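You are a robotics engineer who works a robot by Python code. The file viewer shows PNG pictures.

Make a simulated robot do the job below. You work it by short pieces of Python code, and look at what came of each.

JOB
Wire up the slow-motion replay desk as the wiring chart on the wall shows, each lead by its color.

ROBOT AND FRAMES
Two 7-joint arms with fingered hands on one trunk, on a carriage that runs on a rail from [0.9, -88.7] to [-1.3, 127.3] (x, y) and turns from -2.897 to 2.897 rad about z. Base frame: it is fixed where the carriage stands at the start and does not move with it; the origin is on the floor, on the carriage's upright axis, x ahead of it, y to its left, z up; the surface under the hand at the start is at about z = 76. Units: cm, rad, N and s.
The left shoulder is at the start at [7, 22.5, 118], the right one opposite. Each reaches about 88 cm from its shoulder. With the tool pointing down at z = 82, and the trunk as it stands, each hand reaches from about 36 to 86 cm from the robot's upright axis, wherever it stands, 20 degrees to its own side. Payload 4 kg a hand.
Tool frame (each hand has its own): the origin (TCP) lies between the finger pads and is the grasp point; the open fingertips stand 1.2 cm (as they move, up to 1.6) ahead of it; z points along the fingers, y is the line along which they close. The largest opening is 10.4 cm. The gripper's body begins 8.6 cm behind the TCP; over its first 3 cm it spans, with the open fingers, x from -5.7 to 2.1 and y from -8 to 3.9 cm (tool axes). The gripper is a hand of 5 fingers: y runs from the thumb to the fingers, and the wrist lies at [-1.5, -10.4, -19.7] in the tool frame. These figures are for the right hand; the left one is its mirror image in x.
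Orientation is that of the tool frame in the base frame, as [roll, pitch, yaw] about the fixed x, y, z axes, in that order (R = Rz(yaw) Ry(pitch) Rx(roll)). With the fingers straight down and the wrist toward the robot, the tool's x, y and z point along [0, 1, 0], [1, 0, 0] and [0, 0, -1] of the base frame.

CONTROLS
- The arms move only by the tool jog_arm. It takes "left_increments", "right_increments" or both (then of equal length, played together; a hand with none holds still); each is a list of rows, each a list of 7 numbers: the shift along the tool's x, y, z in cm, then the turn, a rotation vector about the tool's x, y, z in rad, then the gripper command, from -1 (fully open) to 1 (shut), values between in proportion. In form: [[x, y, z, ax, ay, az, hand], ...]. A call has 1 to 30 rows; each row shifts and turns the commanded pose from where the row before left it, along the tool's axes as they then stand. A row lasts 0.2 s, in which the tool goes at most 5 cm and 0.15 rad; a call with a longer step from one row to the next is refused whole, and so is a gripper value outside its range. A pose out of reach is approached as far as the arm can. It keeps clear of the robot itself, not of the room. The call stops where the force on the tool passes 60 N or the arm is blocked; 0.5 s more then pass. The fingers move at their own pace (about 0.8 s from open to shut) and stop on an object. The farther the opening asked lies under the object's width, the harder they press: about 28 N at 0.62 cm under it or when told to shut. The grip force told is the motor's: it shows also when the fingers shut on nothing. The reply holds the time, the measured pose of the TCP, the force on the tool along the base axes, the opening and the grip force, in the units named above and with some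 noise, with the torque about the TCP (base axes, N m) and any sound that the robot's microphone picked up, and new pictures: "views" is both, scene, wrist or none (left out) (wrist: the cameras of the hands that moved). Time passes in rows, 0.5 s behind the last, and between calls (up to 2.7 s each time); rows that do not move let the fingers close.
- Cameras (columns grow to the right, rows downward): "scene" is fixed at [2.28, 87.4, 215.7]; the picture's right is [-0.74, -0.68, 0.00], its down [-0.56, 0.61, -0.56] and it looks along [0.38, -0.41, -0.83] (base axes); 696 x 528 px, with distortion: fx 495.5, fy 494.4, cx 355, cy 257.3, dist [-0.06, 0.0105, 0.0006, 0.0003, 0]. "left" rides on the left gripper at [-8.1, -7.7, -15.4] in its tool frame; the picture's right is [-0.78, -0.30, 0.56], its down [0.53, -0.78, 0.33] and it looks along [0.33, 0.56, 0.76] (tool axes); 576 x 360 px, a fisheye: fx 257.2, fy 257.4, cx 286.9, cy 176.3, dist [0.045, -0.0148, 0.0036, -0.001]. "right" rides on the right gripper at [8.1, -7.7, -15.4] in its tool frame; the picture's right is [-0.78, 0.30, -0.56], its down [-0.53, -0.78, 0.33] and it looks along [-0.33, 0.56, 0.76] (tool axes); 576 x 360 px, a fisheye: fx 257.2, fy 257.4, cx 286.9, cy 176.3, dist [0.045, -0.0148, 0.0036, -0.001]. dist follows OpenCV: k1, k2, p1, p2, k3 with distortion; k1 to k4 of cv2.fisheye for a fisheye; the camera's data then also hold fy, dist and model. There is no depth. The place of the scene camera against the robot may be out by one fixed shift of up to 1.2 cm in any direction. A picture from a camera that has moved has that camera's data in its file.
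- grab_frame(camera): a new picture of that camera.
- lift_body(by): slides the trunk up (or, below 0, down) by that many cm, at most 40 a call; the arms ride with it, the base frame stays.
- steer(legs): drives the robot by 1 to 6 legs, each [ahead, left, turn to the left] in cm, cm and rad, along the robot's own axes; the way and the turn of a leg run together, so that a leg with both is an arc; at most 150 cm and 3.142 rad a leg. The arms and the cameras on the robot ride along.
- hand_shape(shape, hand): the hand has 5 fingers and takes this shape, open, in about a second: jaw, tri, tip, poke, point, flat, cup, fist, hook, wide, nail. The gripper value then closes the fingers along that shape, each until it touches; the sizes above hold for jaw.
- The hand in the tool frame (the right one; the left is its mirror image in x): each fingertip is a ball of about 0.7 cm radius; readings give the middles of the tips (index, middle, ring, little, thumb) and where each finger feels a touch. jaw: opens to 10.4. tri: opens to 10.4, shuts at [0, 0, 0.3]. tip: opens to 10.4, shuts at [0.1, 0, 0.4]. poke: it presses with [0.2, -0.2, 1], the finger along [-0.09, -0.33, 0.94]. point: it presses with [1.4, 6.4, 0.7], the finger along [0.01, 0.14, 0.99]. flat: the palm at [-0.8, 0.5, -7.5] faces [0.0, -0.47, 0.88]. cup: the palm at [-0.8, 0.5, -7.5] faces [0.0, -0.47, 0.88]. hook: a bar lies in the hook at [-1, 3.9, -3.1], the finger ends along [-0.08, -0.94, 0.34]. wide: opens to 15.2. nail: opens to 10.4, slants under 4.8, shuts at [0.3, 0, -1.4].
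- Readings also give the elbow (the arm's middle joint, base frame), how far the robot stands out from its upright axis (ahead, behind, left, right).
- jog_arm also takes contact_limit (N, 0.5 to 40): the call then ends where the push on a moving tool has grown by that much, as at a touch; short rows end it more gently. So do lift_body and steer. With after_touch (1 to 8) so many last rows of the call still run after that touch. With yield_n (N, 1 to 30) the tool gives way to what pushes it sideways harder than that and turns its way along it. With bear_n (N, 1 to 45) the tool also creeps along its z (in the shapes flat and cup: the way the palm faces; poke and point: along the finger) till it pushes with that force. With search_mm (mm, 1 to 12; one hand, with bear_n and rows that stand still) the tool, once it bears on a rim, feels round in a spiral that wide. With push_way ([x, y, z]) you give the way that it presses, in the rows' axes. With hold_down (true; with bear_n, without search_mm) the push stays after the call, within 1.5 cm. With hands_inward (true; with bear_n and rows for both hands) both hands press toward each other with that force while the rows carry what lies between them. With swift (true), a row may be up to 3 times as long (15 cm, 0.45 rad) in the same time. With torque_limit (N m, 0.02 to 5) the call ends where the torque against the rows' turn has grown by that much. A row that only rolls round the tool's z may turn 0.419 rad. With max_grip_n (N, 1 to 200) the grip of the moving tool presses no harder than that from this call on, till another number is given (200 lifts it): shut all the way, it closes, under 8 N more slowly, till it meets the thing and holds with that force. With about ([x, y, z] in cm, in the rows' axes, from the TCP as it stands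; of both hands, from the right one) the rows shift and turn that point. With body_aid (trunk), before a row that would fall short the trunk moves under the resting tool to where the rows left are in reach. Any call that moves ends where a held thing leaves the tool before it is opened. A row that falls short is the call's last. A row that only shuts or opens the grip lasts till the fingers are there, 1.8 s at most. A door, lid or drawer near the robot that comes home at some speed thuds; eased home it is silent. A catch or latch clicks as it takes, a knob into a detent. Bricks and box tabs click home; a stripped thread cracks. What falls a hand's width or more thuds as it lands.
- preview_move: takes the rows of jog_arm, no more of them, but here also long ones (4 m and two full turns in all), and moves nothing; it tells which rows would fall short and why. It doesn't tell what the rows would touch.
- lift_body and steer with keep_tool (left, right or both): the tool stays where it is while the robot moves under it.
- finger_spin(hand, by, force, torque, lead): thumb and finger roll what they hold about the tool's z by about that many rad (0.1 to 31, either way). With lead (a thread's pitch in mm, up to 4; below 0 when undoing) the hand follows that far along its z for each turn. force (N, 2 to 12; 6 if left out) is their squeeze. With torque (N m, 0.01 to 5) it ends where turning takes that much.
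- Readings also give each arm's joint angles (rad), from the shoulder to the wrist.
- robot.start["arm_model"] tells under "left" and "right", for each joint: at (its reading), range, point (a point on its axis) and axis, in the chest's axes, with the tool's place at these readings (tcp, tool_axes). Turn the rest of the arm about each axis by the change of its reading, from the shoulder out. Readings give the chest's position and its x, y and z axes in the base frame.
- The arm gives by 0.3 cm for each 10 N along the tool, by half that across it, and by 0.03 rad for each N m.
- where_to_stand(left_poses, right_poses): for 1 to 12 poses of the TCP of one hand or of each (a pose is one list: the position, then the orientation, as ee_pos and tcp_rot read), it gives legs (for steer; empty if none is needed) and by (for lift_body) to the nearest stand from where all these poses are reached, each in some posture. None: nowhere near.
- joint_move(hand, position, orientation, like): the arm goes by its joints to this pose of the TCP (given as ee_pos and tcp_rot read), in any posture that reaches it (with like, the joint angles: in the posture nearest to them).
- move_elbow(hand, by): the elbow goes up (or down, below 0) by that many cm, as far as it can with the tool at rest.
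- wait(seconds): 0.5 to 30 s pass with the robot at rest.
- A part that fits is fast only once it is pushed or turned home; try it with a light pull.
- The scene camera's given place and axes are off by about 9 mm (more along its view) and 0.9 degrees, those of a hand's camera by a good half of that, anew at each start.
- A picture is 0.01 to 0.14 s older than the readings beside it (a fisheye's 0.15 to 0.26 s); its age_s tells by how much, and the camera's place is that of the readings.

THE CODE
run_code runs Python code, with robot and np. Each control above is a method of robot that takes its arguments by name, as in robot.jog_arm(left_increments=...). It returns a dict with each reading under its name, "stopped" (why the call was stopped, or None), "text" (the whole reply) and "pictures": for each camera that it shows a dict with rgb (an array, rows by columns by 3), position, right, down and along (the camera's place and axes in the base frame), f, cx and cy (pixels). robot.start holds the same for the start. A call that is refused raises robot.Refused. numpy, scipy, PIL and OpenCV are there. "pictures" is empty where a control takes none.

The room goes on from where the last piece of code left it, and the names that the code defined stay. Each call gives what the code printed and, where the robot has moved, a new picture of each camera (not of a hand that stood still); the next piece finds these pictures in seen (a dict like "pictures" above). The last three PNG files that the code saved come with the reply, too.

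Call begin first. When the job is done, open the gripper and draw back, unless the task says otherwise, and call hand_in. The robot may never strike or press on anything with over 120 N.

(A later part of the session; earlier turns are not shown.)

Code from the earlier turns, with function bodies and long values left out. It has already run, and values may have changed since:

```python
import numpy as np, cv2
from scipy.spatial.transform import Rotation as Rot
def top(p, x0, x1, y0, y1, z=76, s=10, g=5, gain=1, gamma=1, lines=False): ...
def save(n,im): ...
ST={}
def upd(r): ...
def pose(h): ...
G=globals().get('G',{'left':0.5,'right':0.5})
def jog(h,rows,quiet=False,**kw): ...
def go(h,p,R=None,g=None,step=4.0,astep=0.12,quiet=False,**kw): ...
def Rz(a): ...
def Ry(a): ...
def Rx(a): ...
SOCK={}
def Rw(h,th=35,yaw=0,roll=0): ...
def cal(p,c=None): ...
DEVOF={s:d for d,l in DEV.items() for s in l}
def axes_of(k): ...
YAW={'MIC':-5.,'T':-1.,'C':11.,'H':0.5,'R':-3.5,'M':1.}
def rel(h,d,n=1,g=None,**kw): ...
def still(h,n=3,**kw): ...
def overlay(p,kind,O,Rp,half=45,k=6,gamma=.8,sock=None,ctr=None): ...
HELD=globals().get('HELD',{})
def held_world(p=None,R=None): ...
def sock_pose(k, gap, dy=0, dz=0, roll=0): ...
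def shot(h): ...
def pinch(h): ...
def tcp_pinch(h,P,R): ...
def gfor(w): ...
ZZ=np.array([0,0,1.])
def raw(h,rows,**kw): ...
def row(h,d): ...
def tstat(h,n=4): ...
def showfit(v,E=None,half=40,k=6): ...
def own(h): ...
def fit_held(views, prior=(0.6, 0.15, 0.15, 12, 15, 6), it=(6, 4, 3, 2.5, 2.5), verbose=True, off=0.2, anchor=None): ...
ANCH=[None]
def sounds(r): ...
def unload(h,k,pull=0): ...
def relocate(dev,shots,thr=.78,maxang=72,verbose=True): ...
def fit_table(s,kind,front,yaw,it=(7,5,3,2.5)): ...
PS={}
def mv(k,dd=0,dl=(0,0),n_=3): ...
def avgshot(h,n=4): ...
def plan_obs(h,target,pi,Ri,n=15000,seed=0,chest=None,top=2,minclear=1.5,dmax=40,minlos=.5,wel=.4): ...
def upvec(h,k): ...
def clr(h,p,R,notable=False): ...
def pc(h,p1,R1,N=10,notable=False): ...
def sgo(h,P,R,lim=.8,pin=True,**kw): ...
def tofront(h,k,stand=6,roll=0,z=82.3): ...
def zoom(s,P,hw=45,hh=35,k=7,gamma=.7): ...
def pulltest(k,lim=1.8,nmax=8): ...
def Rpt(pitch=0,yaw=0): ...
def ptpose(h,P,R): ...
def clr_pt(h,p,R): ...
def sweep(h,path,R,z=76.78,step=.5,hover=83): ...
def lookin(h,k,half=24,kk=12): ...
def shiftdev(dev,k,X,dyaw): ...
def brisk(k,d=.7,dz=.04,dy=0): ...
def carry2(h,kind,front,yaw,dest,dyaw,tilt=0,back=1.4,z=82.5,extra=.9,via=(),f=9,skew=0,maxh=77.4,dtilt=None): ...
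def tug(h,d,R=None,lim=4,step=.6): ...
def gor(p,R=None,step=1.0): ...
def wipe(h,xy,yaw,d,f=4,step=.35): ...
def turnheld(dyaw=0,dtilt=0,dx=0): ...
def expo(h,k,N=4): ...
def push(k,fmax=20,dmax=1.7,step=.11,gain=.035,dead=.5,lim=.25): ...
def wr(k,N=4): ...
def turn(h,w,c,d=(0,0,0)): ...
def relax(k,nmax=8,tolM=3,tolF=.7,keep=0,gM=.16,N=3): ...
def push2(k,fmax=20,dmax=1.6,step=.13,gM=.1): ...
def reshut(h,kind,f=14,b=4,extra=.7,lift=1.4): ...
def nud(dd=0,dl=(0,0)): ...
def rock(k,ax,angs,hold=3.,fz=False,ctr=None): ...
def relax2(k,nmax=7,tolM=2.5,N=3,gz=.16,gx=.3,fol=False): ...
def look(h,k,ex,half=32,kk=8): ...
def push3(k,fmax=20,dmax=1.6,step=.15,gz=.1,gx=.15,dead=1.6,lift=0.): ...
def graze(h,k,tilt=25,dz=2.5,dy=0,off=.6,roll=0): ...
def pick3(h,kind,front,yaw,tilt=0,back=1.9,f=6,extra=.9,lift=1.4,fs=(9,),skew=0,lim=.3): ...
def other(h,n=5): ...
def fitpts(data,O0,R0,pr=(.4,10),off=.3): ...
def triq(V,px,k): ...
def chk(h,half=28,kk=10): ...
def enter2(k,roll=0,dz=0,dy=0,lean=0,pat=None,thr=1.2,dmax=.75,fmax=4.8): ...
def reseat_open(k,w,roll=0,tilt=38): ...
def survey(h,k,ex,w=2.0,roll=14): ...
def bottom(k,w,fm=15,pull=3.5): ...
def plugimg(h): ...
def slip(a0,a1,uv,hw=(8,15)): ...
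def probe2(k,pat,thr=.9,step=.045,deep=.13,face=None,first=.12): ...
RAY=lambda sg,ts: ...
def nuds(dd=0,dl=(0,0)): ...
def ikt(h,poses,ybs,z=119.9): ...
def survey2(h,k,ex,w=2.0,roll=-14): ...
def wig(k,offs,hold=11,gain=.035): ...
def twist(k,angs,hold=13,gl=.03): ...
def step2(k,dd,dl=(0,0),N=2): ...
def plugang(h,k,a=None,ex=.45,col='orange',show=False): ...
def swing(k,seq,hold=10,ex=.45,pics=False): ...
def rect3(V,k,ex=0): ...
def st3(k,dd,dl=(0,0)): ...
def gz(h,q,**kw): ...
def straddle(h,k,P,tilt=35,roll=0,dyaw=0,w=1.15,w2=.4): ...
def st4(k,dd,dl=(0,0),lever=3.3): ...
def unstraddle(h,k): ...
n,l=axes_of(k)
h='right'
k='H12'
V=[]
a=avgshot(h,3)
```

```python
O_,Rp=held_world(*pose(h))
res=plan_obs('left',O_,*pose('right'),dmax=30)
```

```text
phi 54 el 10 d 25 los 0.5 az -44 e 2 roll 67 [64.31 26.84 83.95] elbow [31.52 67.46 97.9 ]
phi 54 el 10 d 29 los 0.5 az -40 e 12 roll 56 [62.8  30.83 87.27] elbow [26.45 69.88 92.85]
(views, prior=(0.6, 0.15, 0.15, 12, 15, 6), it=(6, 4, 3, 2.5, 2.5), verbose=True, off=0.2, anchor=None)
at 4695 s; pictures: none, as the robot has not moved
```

```python
g='left';p1,R1=res[1]
G[g]=gfor(1.0)
p0,R0=pose(g);Rm=Rot.from_rotvec(Rot.from_matrix(R1@R0.T).as_rotvec()*.5).as_matrix()@R0
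sgo(g,[52,58,98],Rm,pin=False,step=4,lim=2)
sgo(g,p1+[-5,8,6],R1,pin=False,step=4,lim=2)
sgo(g,p1,R1,pin=False,step=2,lim=1);upd(robot.wait(seconds=.5))
ANCH[0]=HELD['O']-HELD['R'][:,0]*((HELD['O']-pinch(h))@HELD['R'][:,0])
VV=[own(h),other(h)];E=fit_held(VV,prior=(.4,.1,.1,10,12,6))
save('a.png',np.hstack([showfit(VV[0],E[0],half=36),showfit(VV[1],E[1],half=24,k=9),overlay(cal(VV[1][0]),None,held_world(VV[1][1],VV[1][2])[0],None,half=24,k=9,gamma=.6)]))
```

```text
left p=[62.85 30.92 86.98] F=[0.5 0.  0.5] w=0.95 gf=0.0 | right_touch: [[0.28, 0.36, -1.27], -, -, -, [0.32, -0.64, -1.38]] err 0.31 cm 0.005 rad
fit d [ 0.07  0.06 -0.03 -3.62  4.6   0.  ] n [(20, 57), (5, 14)] rms 0.66 O [ 2.38 -0.24 -1.25] tilt 5.0 yaw -0.4 anch [ 2.12  0.06 -0.03] off [array([ 0.27,  0.21, -0.05])]
at 4703 s; pictures: scene, left, a.png
```

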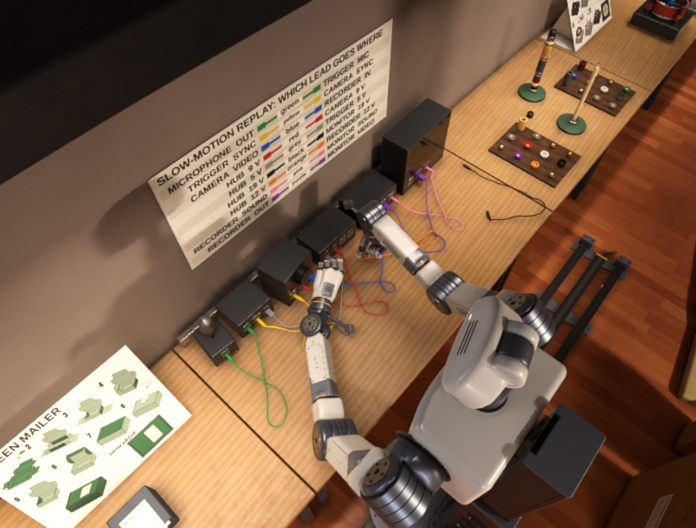

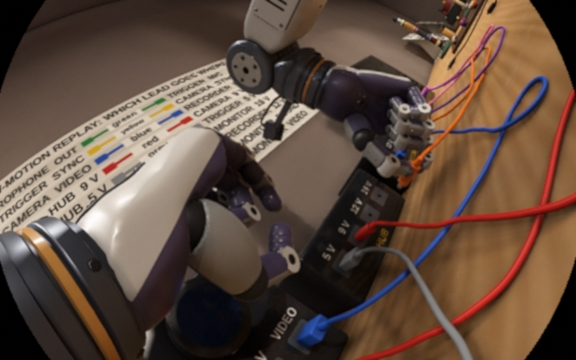

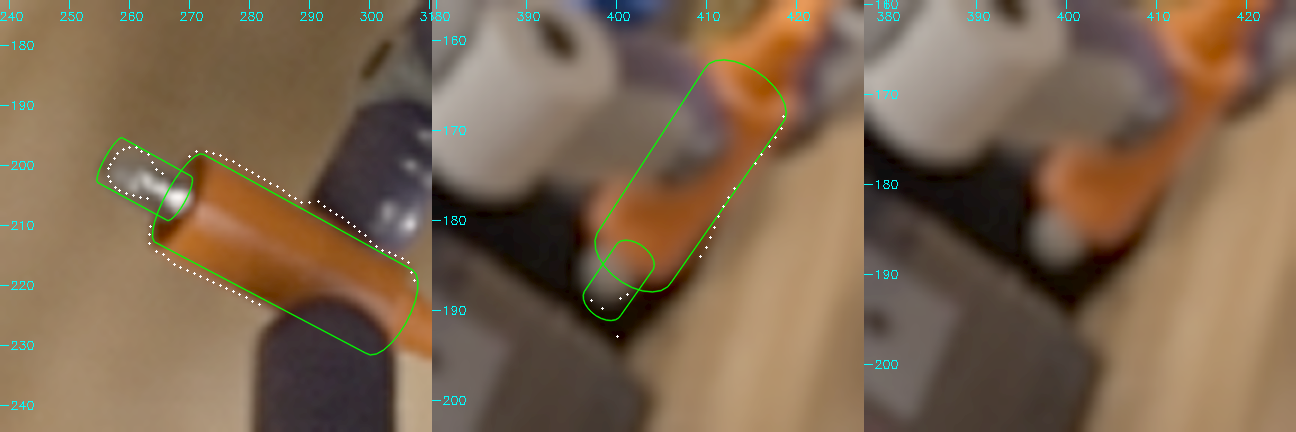

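```python
piv=HELD['O']-HELD['R'][:,0]*2.1;Rn=HELD['R']@Ry(-4.2);HELD['R']=Rn;HELD['O']=piv+Rn[:,0]*2.1;ANCH[0]=piv
VV=[own(h)];E=fit_held(VV,prior=(.2,.1,.02,8,.5,6))
VV.append(other(h))
save('b.png',np.hstack([showfit(VV[0],None,half=36),showfit(VV[1],None,half=24,k=9)]))
print(pc(h,*sock_pose(k,.3,roll=34)),pc(h,*sock_pose(k,-.5,roll=34)))
```

```text
fit d [ 0.03 -0.    0.    2.28  0.04  0.  ] n [(19, 55)] rms 0.58 O [ 2.42 -0.32 -1.4 ] tilt 0.8 yaw -2.7 anch [ 2.13 -0.01  0.  ] off []
((1.06, 'plug', 2), 10.5) ((0.83, 'H', 3), 10.5)
at 4703 s; pictures: b.png
```

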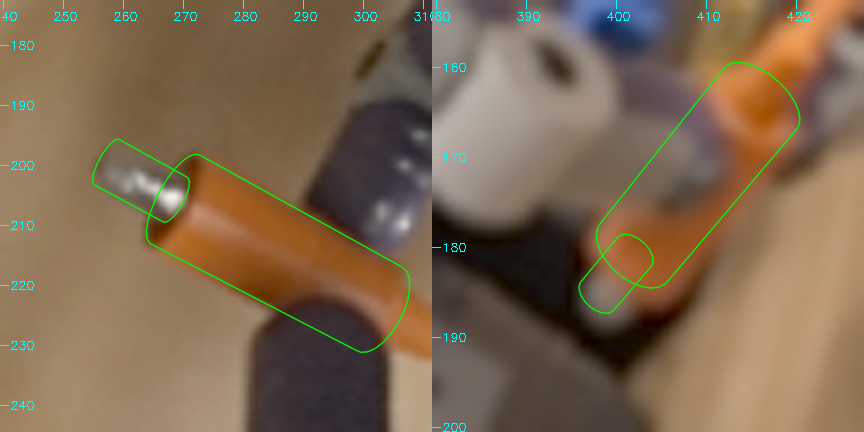

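```python
ok=enter2(k,roll=34,lean=0,dmax=.6,fmax=4.2)
b=other(h);save('b.png',np.hstack([overlay(cal(b[0]),'barrel',*held_world(b[1],b[2]),sock=k,half=22,k=11,gamma=.6),overlay(cal(b[0]),None,held_world(b[1],b[2])[0],None,half=22,k=11,gamma=.6)]))
```

```text
(1.06, 'plug', 2) 10.5
align err [-0.1 -0.  -0.1] sd [0.06 0.05 0.07]
[0. 0.] touch at 0.15 [-2.73  0.06  0.55] 0.59
[0.   0.16] touch at 0.07 [-2.06 -0.11 -0.57] 0.54
[ 0.   -0.16] touch at 0.04 [-1.92  0.23  0.18] 0.54
[0.14 0.08] touch at 0.07 [-1.72  0.2  -0.28] 0.54
[-0.14  0.08] touch at 0.10 [-2.23 -0.21  0.02] 0.54
[ 0.14 -0.08] touch at -0.06 [-2.1   0.24  0.43] 0.53
an earlier spot was deeper
[0. 0.] touch at -0.06 [-1.82 -0.1   0.1 ] 0.55
[-0.14 -0.08] touch at -0.06 [-1.91  0.2   0.14] 0.55
[0.   0.32] touch at -0.04 [-1.45  0.72  0.58] 0.49
True 0.03863281816098613 [0.   0.32] -0.06136718183901384
d 0.10 dc -0.01 [0.   0.32] F [-1.9 -0.1  0.6] M [-0.02, -0.01, 0.0] w 0.49
d 0.16 dc 0.01 [0.   0.35] F [-2.7  0.2  0.1] M [-0.04, -0.05, 0.05] w 0.48
d 0.22 dc 0.01 [0.   0.35] F [-3.7  0.1  0. ] M [-0.01, -0.04, 0.02] w 0.48
d 0.28 dc 0.08 [0.   0.35] F [-3.5 -0.   0.7] M [0.05, -0.05, -0.01] w 0.48
d 0.34 dc 0.11 [0.   0.37] F [-4.1 -0.   0.3] M [0.01, -0.03, -0.05] w 0.48
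d 0.40 dc 0.13 [0.   0.37] F [-4.8 -0.5 -0. ] M [0.01, -0.07, -0.04] w 0.48
touch [ 0.41  0.4  -1.1   0.42 -0.7  -1.34] w,gf [ 0.48 11.9 ] tips [ 0.46  0.89 -1.34  0.28 -1.15 -1.52] others []
[(1.03, 'H', 3), (1.28, 'plug', 2)]
at 4767 s; pictures: scene, right, a.png, b.png
```

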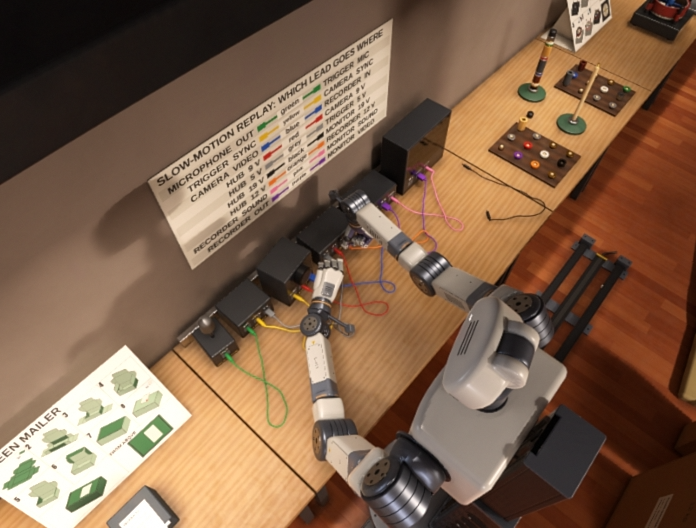

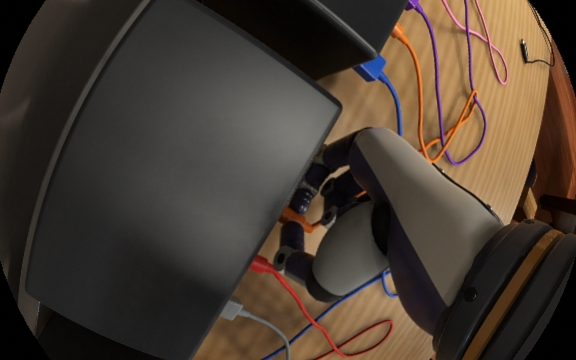

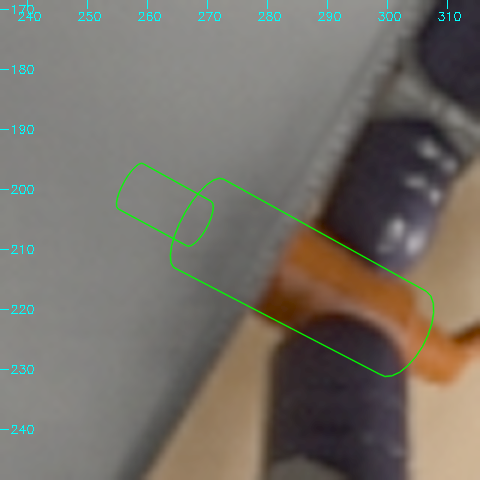

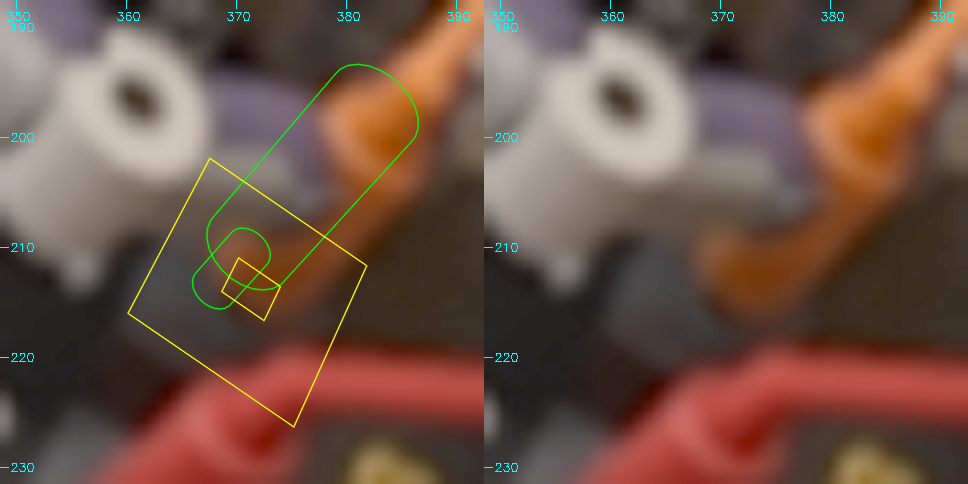

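```python
nud(-.08)
for i in range(5): nud(float(np.clip((3+PS['F'][0])*.04,-.08,.08)),(0,-.07))
tstat(h,2)
def side(h,k,half=22,kk=11):
    b=other(h);return np.hstack([overlay(cal(b[0]),HELD['kind'],*held_world(b[1],b[2]),sock=k,half=half,k=kk,gamma=.6),overlay(cal(b[0]),None,held_world(b[1],b[2])[0],None,half=half,k=kk,gamma=.6)])
save('b.png',side(h,k));save('a.png',showfit(own(h)))
```

```text
d 0.32 dc 0.05 [0.   0.37] F [-4.8 -0.4  0.7] M [0.02, -0.06, -0.06] w 0.48
d 0.24 dc 0.14 [0.  0.3] F [-1.8 -0.   0.4] M [-0.03, -0.01, -0.04] w 0.48
d 0.29 dc 0.15 [0.   0.23] F [-2.5 -0.2  0.8] M [-0.02, -0.05, -0.04] w 0.48
d 0.31 dc 0.18 [0.   0.16] F [-2.3 -0.2  0.7] M [-0.02, -0.06, -0.01] w 0.52
d 0.34 dc 0.12 [0.   0.09] F [-4.  -0.2  1.3] M [-0.01, -0.1, -0.01] w 0.52
d 0.30 dc 0.16 [0.   0.02] F [-2.5  0.1  1.2] M [-0.03, -0.08, 0.04] w 0.52
touch [ 0.32  0.39 -1.07  0.4  -0.74 -1.37] w,gf [ 0.52 11.8 ] tips [ 0.56  0.88 -1.31  0.28 -1.15 -1.52] others []
at 4773 s; pictures: scene, b.png, a.png
```

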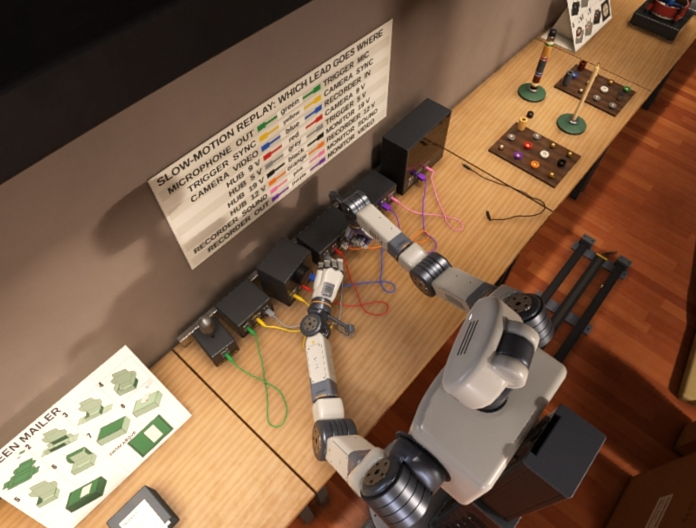

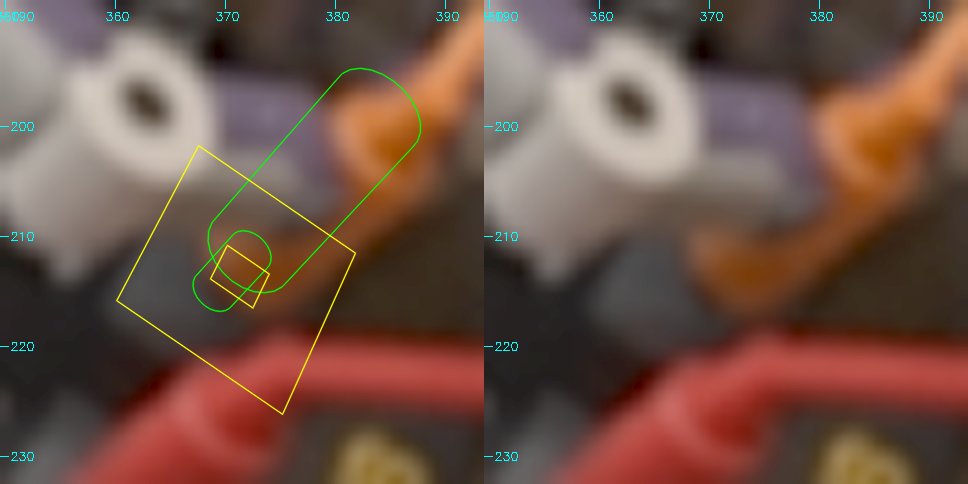

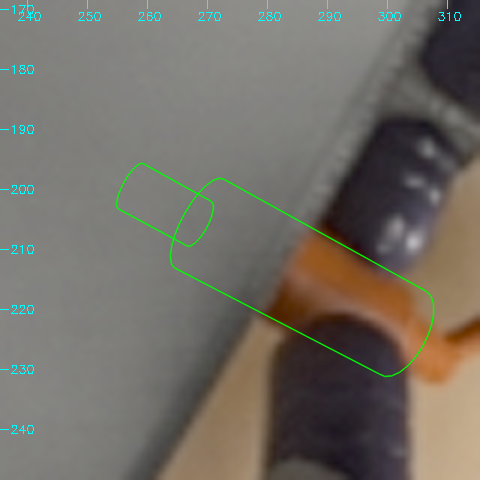

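```python
rock(k,'pitch',[-2,-4,-2,0],hold=3.8,fz=True);rock(k,'yaw',[2,0,-2,0],hold=3.8,fz=True);rock(k,'pitch',[-2,0,2,0],hold=3.8,fz=True);tstat(h,2);print(clr(h,*pose(h)))
save('b.png',side(h,k));save('a.png',showfit(own(h)))
```

```text
pitch -2 d 0.35 dc 0.13 [0.   0.07] [-4.1 -0.1  0.4] [-0.03, -0.09, -0.02]
pitch -4 d 0.34 dc 0.24 [0.   0.07] [-1.8 -0.2  0.7] [0.03, -0.04, 0.0]
pitch -2 d 0.42 dc 0.24 [0.  0.1] [-3.3  0.2  0.5] [-0.02, -0.08, -0.02]
pitch 0 d 0.44 dc 0.16 [0.  0.1] [-5.1  0.1  0.4] [-0.02, -0.1, -0.03]
yaw 2 d 0.39 dc 0.27 [0.  0.1] [-2.2  0.   1. ] [-0.03, -0.06, -0.02]
yaw 0 d 0.46 dc 0.30 [0.   0.14] [-2.8 -0.2  0.5] [0.02, -0.03, -0.01]
yaw -2 d 0.50 dc 0.34 [0.   0.16] [-2.8  0.3  0.7] [-0.01, -0.06, 0.0]
yaw 0 d 0.54 dc 0.15 [0.   0.19] [-7.  -1.6 -1.5] [0.01, -0.05, -0.1]
pitch -2 d 0.44 dc 0.18 [-0.05  0.14] [-4.5 -0.8 -0.7] [-0.01, 0.02, -0.03]
pitch 0 d 0.41 dc 0.26 [-0.08  0.11] [-2.6 -1.2 -1.9] [0.01, 0.03, -0.06]
pitch 2 d 0.46 dc 0.17 [-0.13  0.06] [-5.1 -1.  -1.7] [0.01, -0.02, -0.02]
pitch 0 d 0.40 dc 0.11 [-0.17  0.01] [-5.4 -0.1 -0.8] [-0.01, 0.0, -0.05]
touch [ 0.92  0.3  -1.1   0.62 -0.71 -1.17] w,gf [ 0.56 12.4 ] tips [ 0.85  0.79 -1.36  0.44 -1.25 -1.51] others []
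[(0.95, 'H', 3), (1.01, 'plug', 2)]
at 4792 s; pictures: scene, b.png, a.png
```

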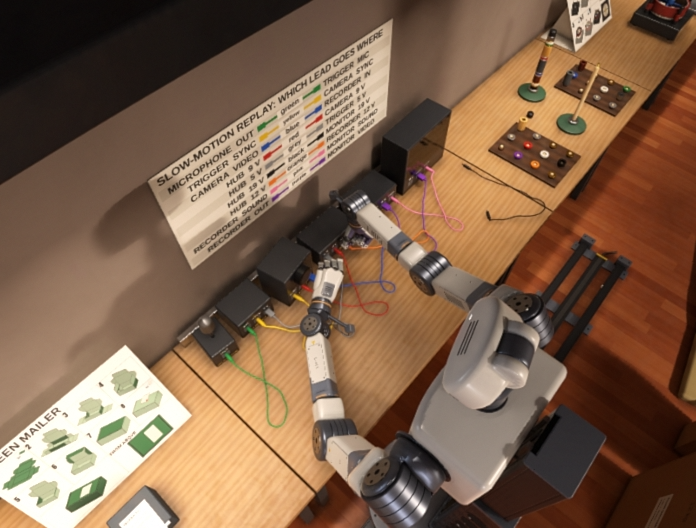

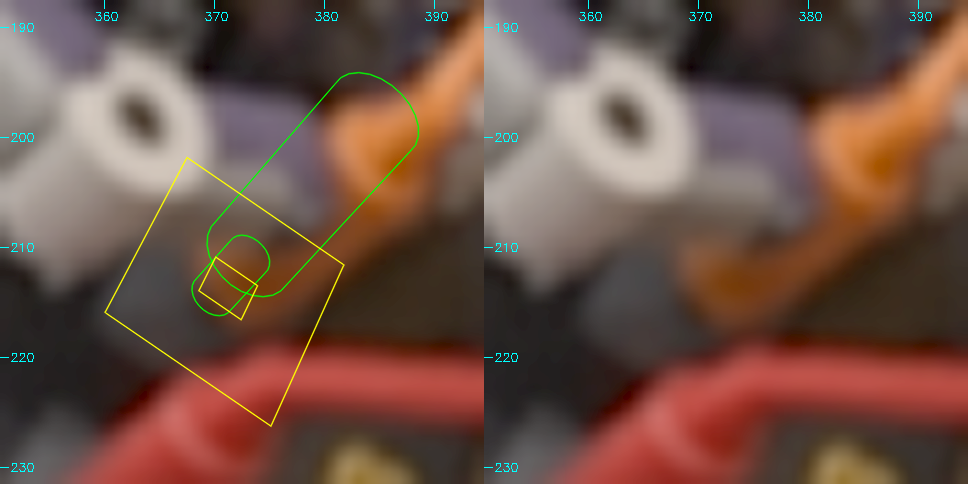

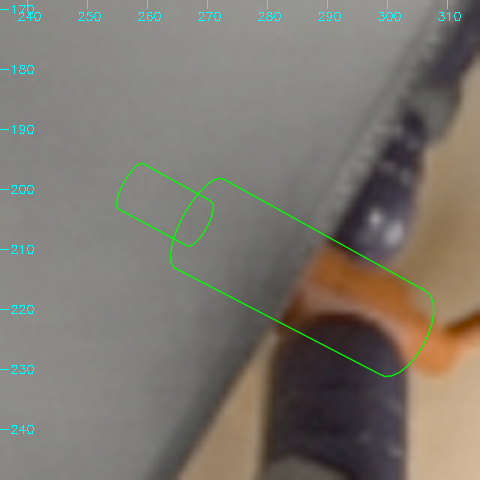

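```python
for i in range(9):
    nud(-.07)
    if PS['F'][0]>1.8: break
tstat(h,2);save('b.png',side(h,k));save('a.png',showfit(own(h)))
```

```text
d 0.33 dc 0.24 [-0.17  0.01] F [-1.8 -0.2 -0.6] M [0.01, 0.0, -0.01] w 0.56
d 0.26 dc 0.22 [-0.17  0.01] F [-0.8  0.  -0.4] M [0.01, -0.01, 0.0] w 0.56
d 0.19 dc 0.26 [-0.17  0.01] F [1.1 0.4 0.3] M [0.02, 0.03, 0.04] w 0.56
d 0.12 dc 0.29 [-0.17  0.01] F [3.  0.1 0.2] M [0.0, 0.02, 0.03] w 0.56
touch [ 0.92  0.29 -0.99  0.71 -0.68 -1.19] w,gf [ 0.56 11.95] tips [ 0.85  0.79 -1.36  0.48 -1.16 -1.52] others []
at 4796 s; pictures: scene, b.png, a.png
```

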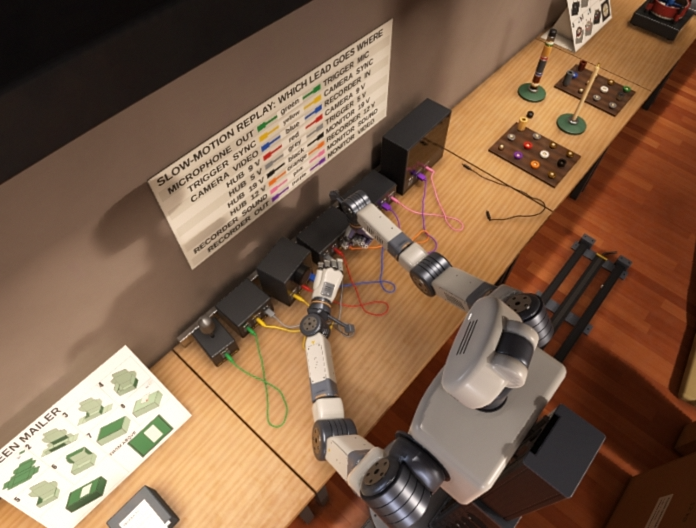

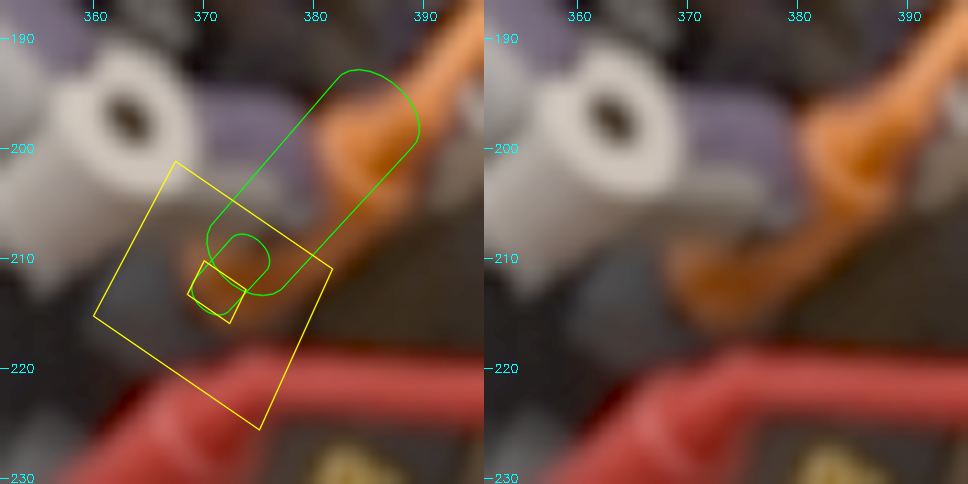

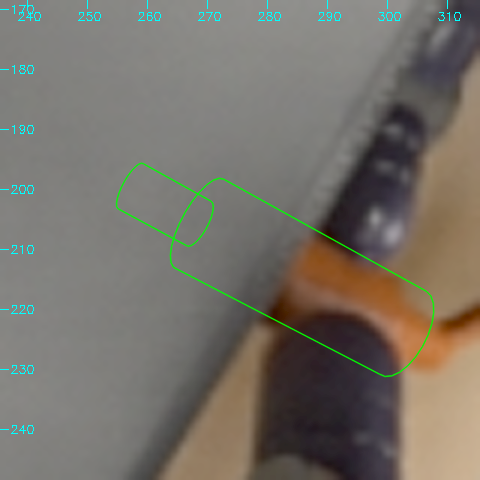

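```python
for i in range(6):
    nud(.09)
    if -PS['F'][0]>4: break
unload(h,k);G[h]=gfor(1.7);still(h,n=4);HELD['on']=False;U=upvec(h,k);print(U)
jog(h,[row(h,-n*.15+U*.45)]*5,quiet=True,contact_limit=3)
V=[]
for R,P in((Rw(h,30,0,25),SOCK[k]-n*5.2+[0,-1.5,3.]),(Rw(h,38,0,-20),SOCK[k]-n*5.5+[0,-1.5,3.5])):
    try: sgo(h,P,R,step=2,lim=.4)
    except Exception as e: print(e);continue
    upd(robot.wait(seconds=.5));V.append(avgshot(h,4))
V.append(avgshot('left',5))
save('a.png',rect3(V,k,.45))
Rp=np.array([n,l,ZZ]).T
save('b.png',np.hstack([overlay(cal(a),'barrel',SOCK[k]-n*.5,Rp,sock=k,half=30,k=7,gamma=.6,ctr=SOCK[k]-n*1.6) for a in V]))
```

```text
d 0.21 dc 0.28 [-0.17  0.01] F [ 1.1  0.4 -0.1] M [-0.02, 0.03, 0.03] w 0.56
d 0.30 dc 0.17 [-0.17  0.01] F [-2.4  0.3 -0.6] M [-0.01, 0.01, -0.02] w 0.56
d 0.39 dc 0.21 [-0.17  0.01] F [-3.3  0.1 -0.3] M [0.03, 0.04, 0.02] w 0.56
d 0.48 dc 0.14 [-0.17  0.01] F [-6.2  0.  -1.3] M [-0.01, -0.05, -0.03] w 0.56
force [ 0.45 -0.09  0.38]
right p=[67.23 18.33 78.63] F=[0.1  0.19 0.09] w=1.71 gf=0.1
[ 0.01 -0.56  0.83]
blocked (2.31, 'plug', 2) self -1.1
visible dir y 1.00 z 0.09
visible dir y -0.21 z 0.98
at 4808 s; pictures: scene, right, a.png, b.png
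```

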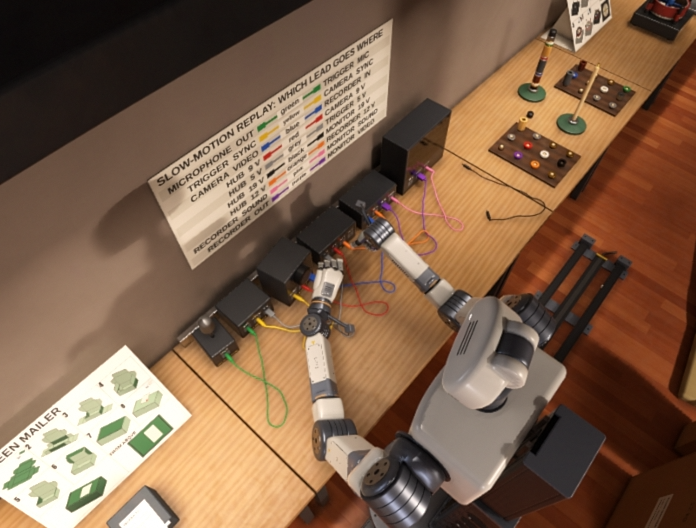

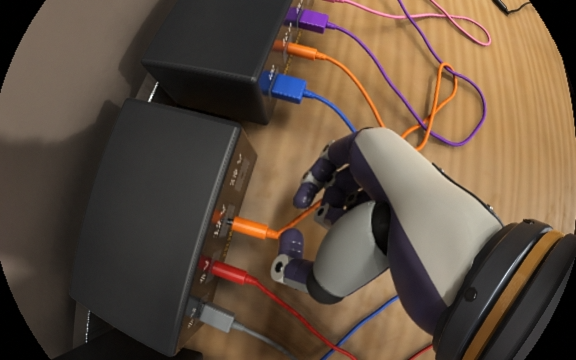

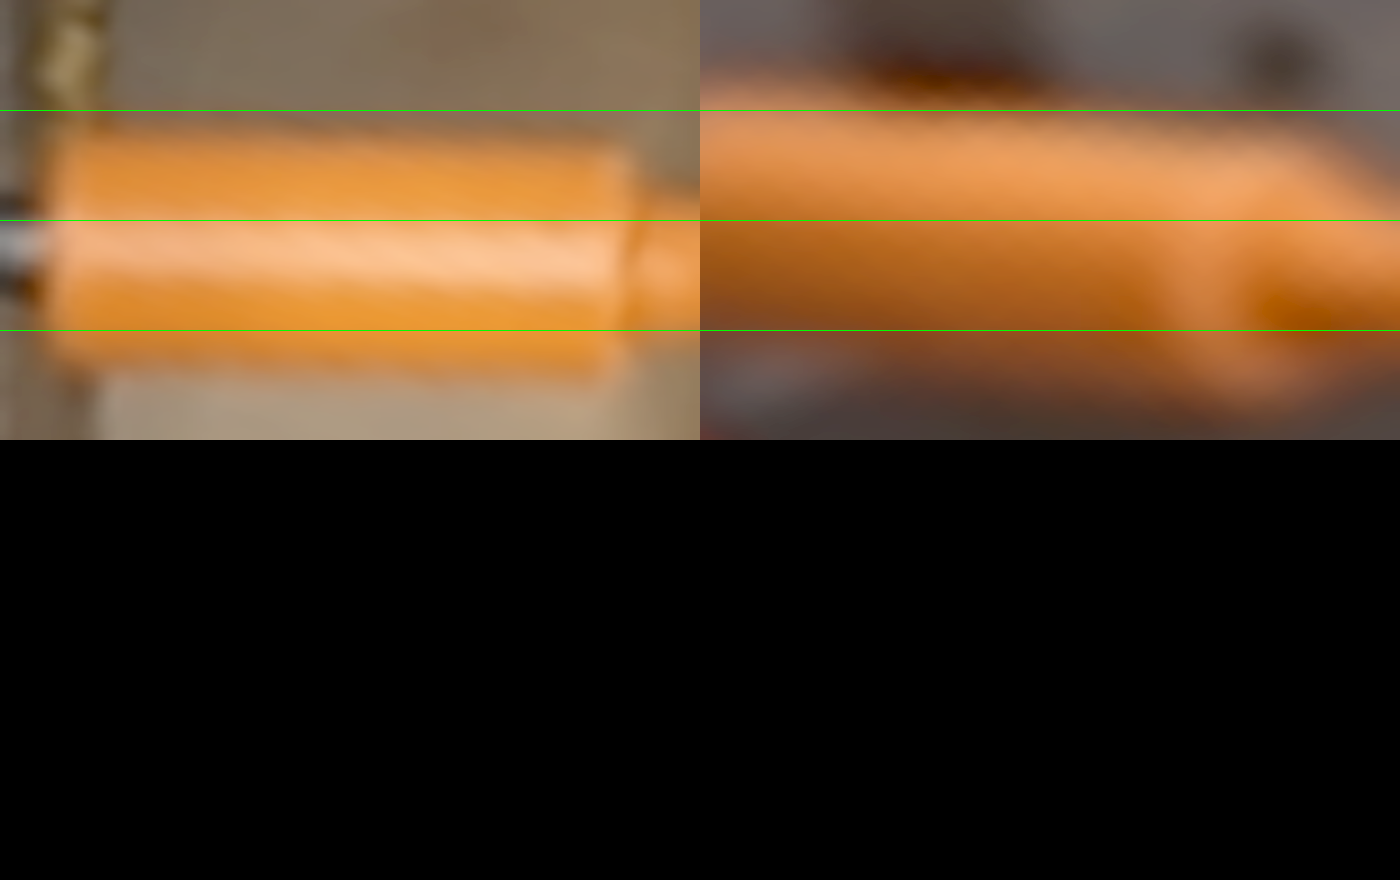

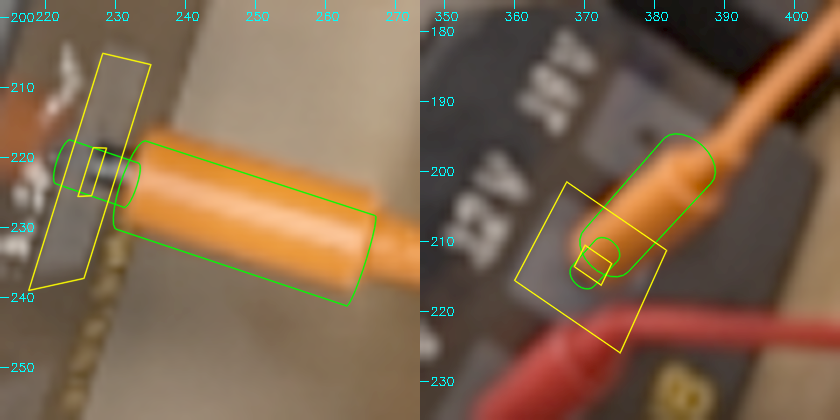

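```python
def regrip2(h,k,dist,tilt,roll,dyaw,droop,off=(0,0),w=1.8,skew=4.5,N=5,f=40):
    n,l=axes_of(k);sg=1 if h=='right' else -1;yw=YAW[DEVOF[k]];U=Rz(yw)@Rx(roll)@ZZ;HELD['h']=h
    Q=Rot.from_rotvec(np.radians(ZZ*dyaw-l*droop)).as_matrix();R=Q@Rot.from_rotvec(np.radians(-sg*skew*U)).as_matrix()@Rw(h,tilt,yw,roll)
    P=SOCK[k]+l*off[0]+ZZ*off[1]+Q@(-n*dist);U=Q@U;G[h]=gfor(w);still(h,n=4,quiet=True);print('target',P,clr(h,tcp_pinch(h,P,R),R))
    sgo(h,P+U*2.-n*.6,R,step=1.5,lim=.2);go(h,tcp_pinch(h,P+U*.55,R),R,step=.4,astep=.04,quiet=True,contact_limit=4);E=[]
    for i in range(N):
        raw(h,[row(h,-U*.55/N),row(h,0*n)]);s=shot(h);E.append(s['tcp']+s['R']@pinch(h)-U*.55*(N-1-i)/N)
    e=np.mean(E,0)-P;raw(h,[row(h,-e),row(h,0*n)])
    G[h]=1.;r=still(h,n=7,max_grip_n=f);PS.update(d=0,lat=np.zeros(2),snap=False);mv(k,0)
def swing2(k,seq,hold=10,lever=2.7,gl=.035,stop=True):
    h=HELD['h'];n,l=axes_of(k);cur=np.zeros(2);F=PS['F'];B=np.array([n,l,ZZ])
    for a in seq:
        a=np.array(a,float);p,R=pose(h);c=R@np.array(ST[h+'_fingertips'])[[0,4]].mean(0)
        dd=float(np.clip((hold+F[0])*.035,-.1,.12));w=a-cur;cur=a;s=np.clip((F[1:]-np.clip(F[1:],-.5,.5))*gl,-.04,.04)
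        rs=[turn(h,ZZ*w[0]+l*w[1],c+n*lever,n*dd+l*s[0]+ZZ*s[1])];PS['d']+=dd;PS['lat']=PS['lat']+s
        rs+=[raw(h,[row(h,0*n)]*2) for i in range(2)];sn=False
        for r in rs:
            if sounds(r): print(sounds(r));PS['snap']=sn=True
        F=np.mean([r[h+'_mean force'] for r in rs[1:]],0);M=B@(np.mean([r[h+'_moment'] for r in rs[1:]],0)*100-np.cross(c,F));F=B@F;PS['F']=F
        print(a,'d %.2f dc %.2f'%(PS['d'],PS['d']+F[0]/22),PS['lat'].round(2),'F',F.round(1),'Ms',(M+[0,lever*F[2],-lever*F[1]]).round(0),'w',ST[h+'_gripper_width'])
        if (sn and stop) or ST[h+'_gripper_width']<.15: break
    return cur
regrip2(h,k,2.65,30,33,1.8,6.4,off=(-.08,0));tstat(h,3)
if ST[h+'_grip_force']>20 and ST[h+'_gripper_width']>.3:
    swing2(k,[(0,0),(-.6,2),(-1.2,4),(-1.8,6),(-1.8,6)],hold=4.5);tstat(h,2)
save('a.png',rect3([avgshot(h,3),avgshot('left',4)],k,.45)[:440])
```

```text
target [67.6  17.62 79.68] [(0.71, 'plug', 2), (1.74, 'H', 0)]
right p=[68.06 18.47 78.4 ] F=[-0.28  0.4   1.18] w=0.33 gf=27.9 | right_touch: [[0.39, 0.32, -1.23], -, -, -, [0.5, -0.85, -1.24]]
touch [ 0.43  0.35 -1.23  0.5  -0.8  -1.18] w,gf [ 0.32 27.83] tips [ 0.37  0.76 -1.32  0.33 -1.16 -1.54] others []
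[0. 0.] d 0.12 dc -0.00 [0.01 0.04] F [-2.7  0.8  0.8] Ms [-1.  2.  3.] w 0.32
[-0.6  2. ] d 0.18 dc 0.01 [0.02 0.05] F [-3.9  0.4  0.4] Ms [-1.  1.  3.] w 0.31
[-1.2  4. ] d 0.20 dc 0.02 [0.02 0.05] F [-4.1  0.   0. ] Ms [0. 0. 0.] w 0.31
[-1.8  6. ] d 0.22 dc 0.03 [0.02 0.05] F [-4.1  0.  -0.2] Ms [2. 0. 5.] w 0.31
[-1.8  6. ] d 0.23 dc -0.02 [0.02 0.05] F [-5.6  0.5  0.8] Ms [-2. -1.  1.] w 0.31
touch [ 0.28  0.39 -1.16  0.39 -0.77 -1.2 ] w,gf [ 0.31 28.05] tips [ 0.37  0.76 -1.32  0.18 -1.22 -1.43] others []
visible dir y 0.99 z 0.14
visible dir y -0.21 z 0.98
at 4827 s; pictures: scene, right, a.png
```

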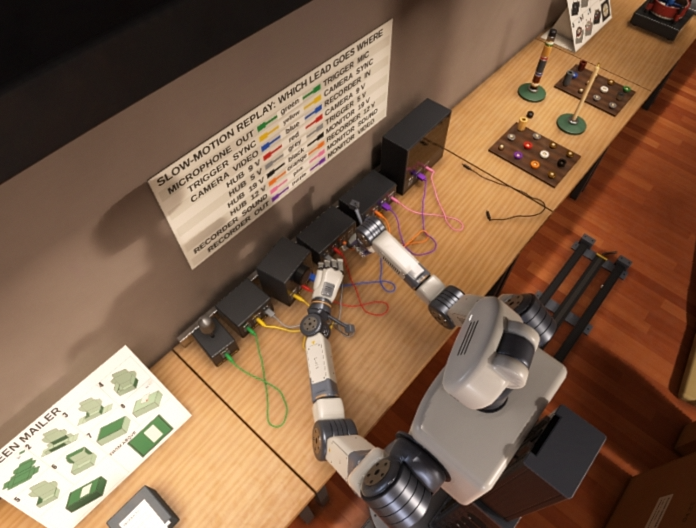

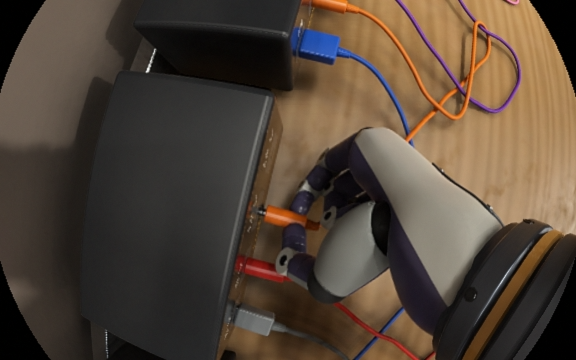

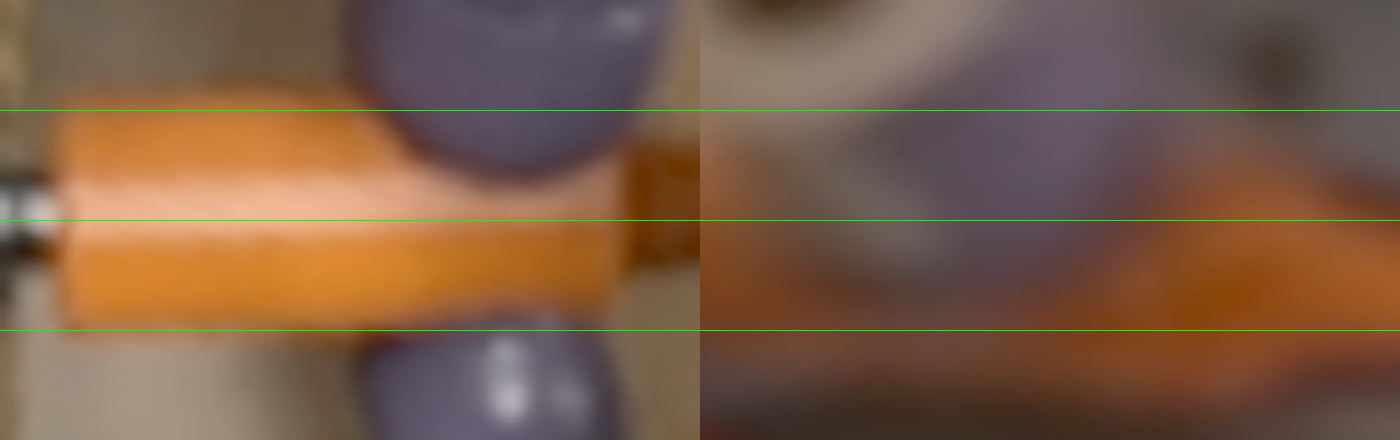

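```python
L=[plugang(h,k,avgshot('left',5))[0]]
for i in range(3):
    swing2(k,[(0,2)],hold=5.5,gl=0);L.append(plugang(h,k,avgshot('left',5))[0])
save('a.png',np.vstack([np.hstack(L[:2]),np.hstack(L[2:])]));tstat(h,2)
```

```text
[0. 2.] d 0.23 dc 0.03 [0.02 0.05] F [-4.4 -0.1  0.2] Ms [ 3. -1.  1.] w 0.31
[0. 2.] d 0.27 dc 0.02 [0.02 0.05] F [-5.4  0.6  0.3] Ms [-1.  2.  3.] w 0.31
[0. 2.] d 0.27 dc 0.08 [0.02 0.05] F [-4.2  1.3 -0.2] Ms [ 3. -2.  0.] w 0.32
touch [ 0.33  0.44 -1.19  0.43 -0.81 -1.18] w,gf [ 0.32 27.85] tips [ 0.37  0.76 -1.32  0.18 -1.22 -1.43] others []
at 4832 s; pictures: scene, right, a.png
```

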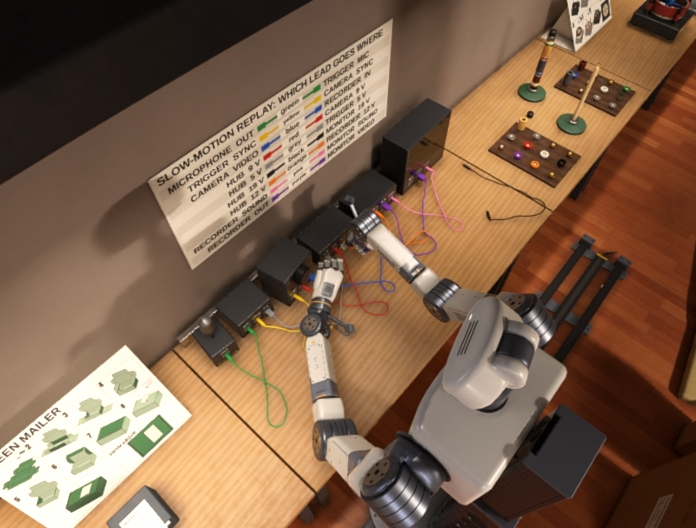

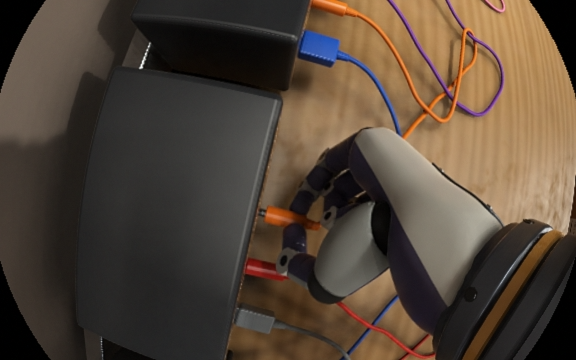

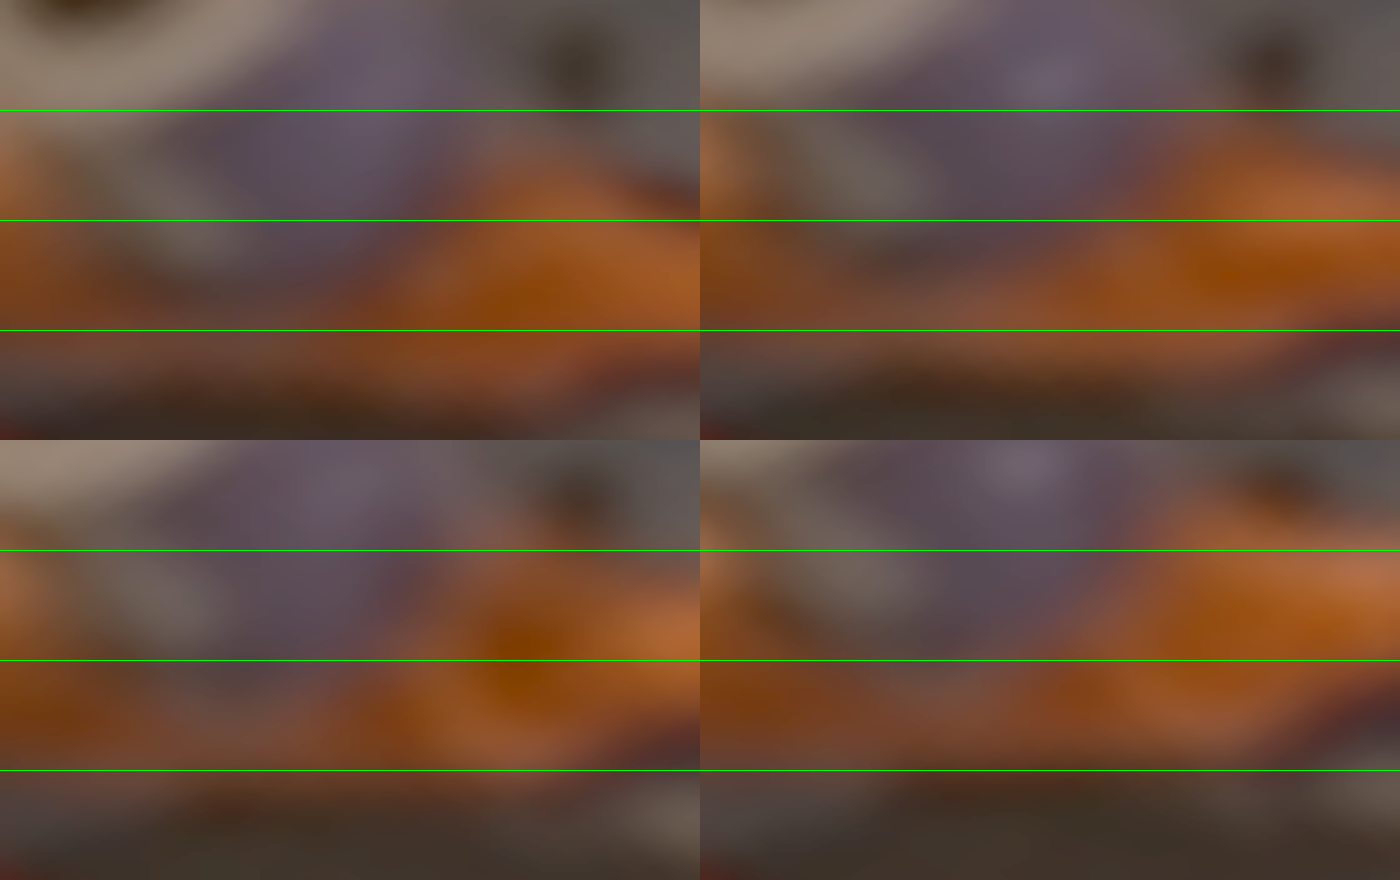

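```python
swing2(k,[(0,-2)],hold=7)
circ=[(0,0),(0,0),(1.3,0),(0,1.3),(-1.3,0),(0,-1.3),(0,0)]
swing2(k,circ,hold=9.5)
if not PS['snap']: swing2(k,circ,hold=13)
tstat(h,2);save('a.png',rect3([avgshot(h,3),avgshot('left',4)],k,.45)[:440])
```

```text
[ 0. -2.] d 0.37 dc 0.15 [0.05 0.05] F [-4.8  0.3  0.3] Ms [-2.  1.  2.] w 0.34
[0. 0.] d 0.49 dc 0.15 [0.05 0.05] F [-7.4  0.6  0.1] Ms [3. 2. 2.] w 0.34
[0. 0.] d 0.56 dc 0.16 [0.05 0.05] F [-8.8  0.9  0.7] Ms [ 1. -2. -0.] w 0.34
[1.3 0. ] d 0.59 dc 0.21 [0.06 0.06] F [-8.2  0.8  0.6] Ms [ 1. -1. -2.] w 0.34
[0.  1.3] d 0.63 dc 0.21 [0.08 0.06] F [-9.2  0.1  0.1] Ms [2. 1. 1.] w 0.34
[-1.3  0. ] d 0.64 dc 0.22 [0.08 0.06] F [-9.4  0.1  0.5] Ms [0. 0. 3.] w 0.34
[ 0.  -1.3] d 0.65 dc 0.20 [0.08 0.06] F [-9.8  0.  -0.6] Ms [-1. -1.  2.] w 0.34
[0. 0.] d 0.64 dc 0.31 [0.08 0.06] F [-7.2  0.2  0. ] Ms [0. 1. 2.] w 0.34
[0. 0.] d 0.76 dc 0.27 [0.08 0.06] F [-10.6   0.4   0.5] Ms [-0.  1. -0.] w 0.34
[0. 0.] d 0.84 dc 0.35 [0.08 0.06] F [-10.7   0.7   0.3] Ms [-0.  2.  0.] w 0.34
[1.3 0. ] d 0.92 dc 0.53 [0.08 0.06] F [-8.7  0.3  0.4] Ms [3. 2. 2.] w 0.34
['heard: snap']
[0.  1.3] d 1.04 dc 0.64 [0.08 0.06] F [-8.9 -0.4  0.2] Ms [-1.  1.  1.] w 0.34
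touch [ 0.31  0.42 -1.17  0.29 -0.68 -1.25] w,gf [ 0.34 28.1 ] tips [ 0.37  0.76 -1.32  0.13 -1.15 -1.43] others []
visible dir y 0.99 z 0.15
visible dir y -0.21 z 0.98
at 4852 s; pictures: scene, right, a.png
```

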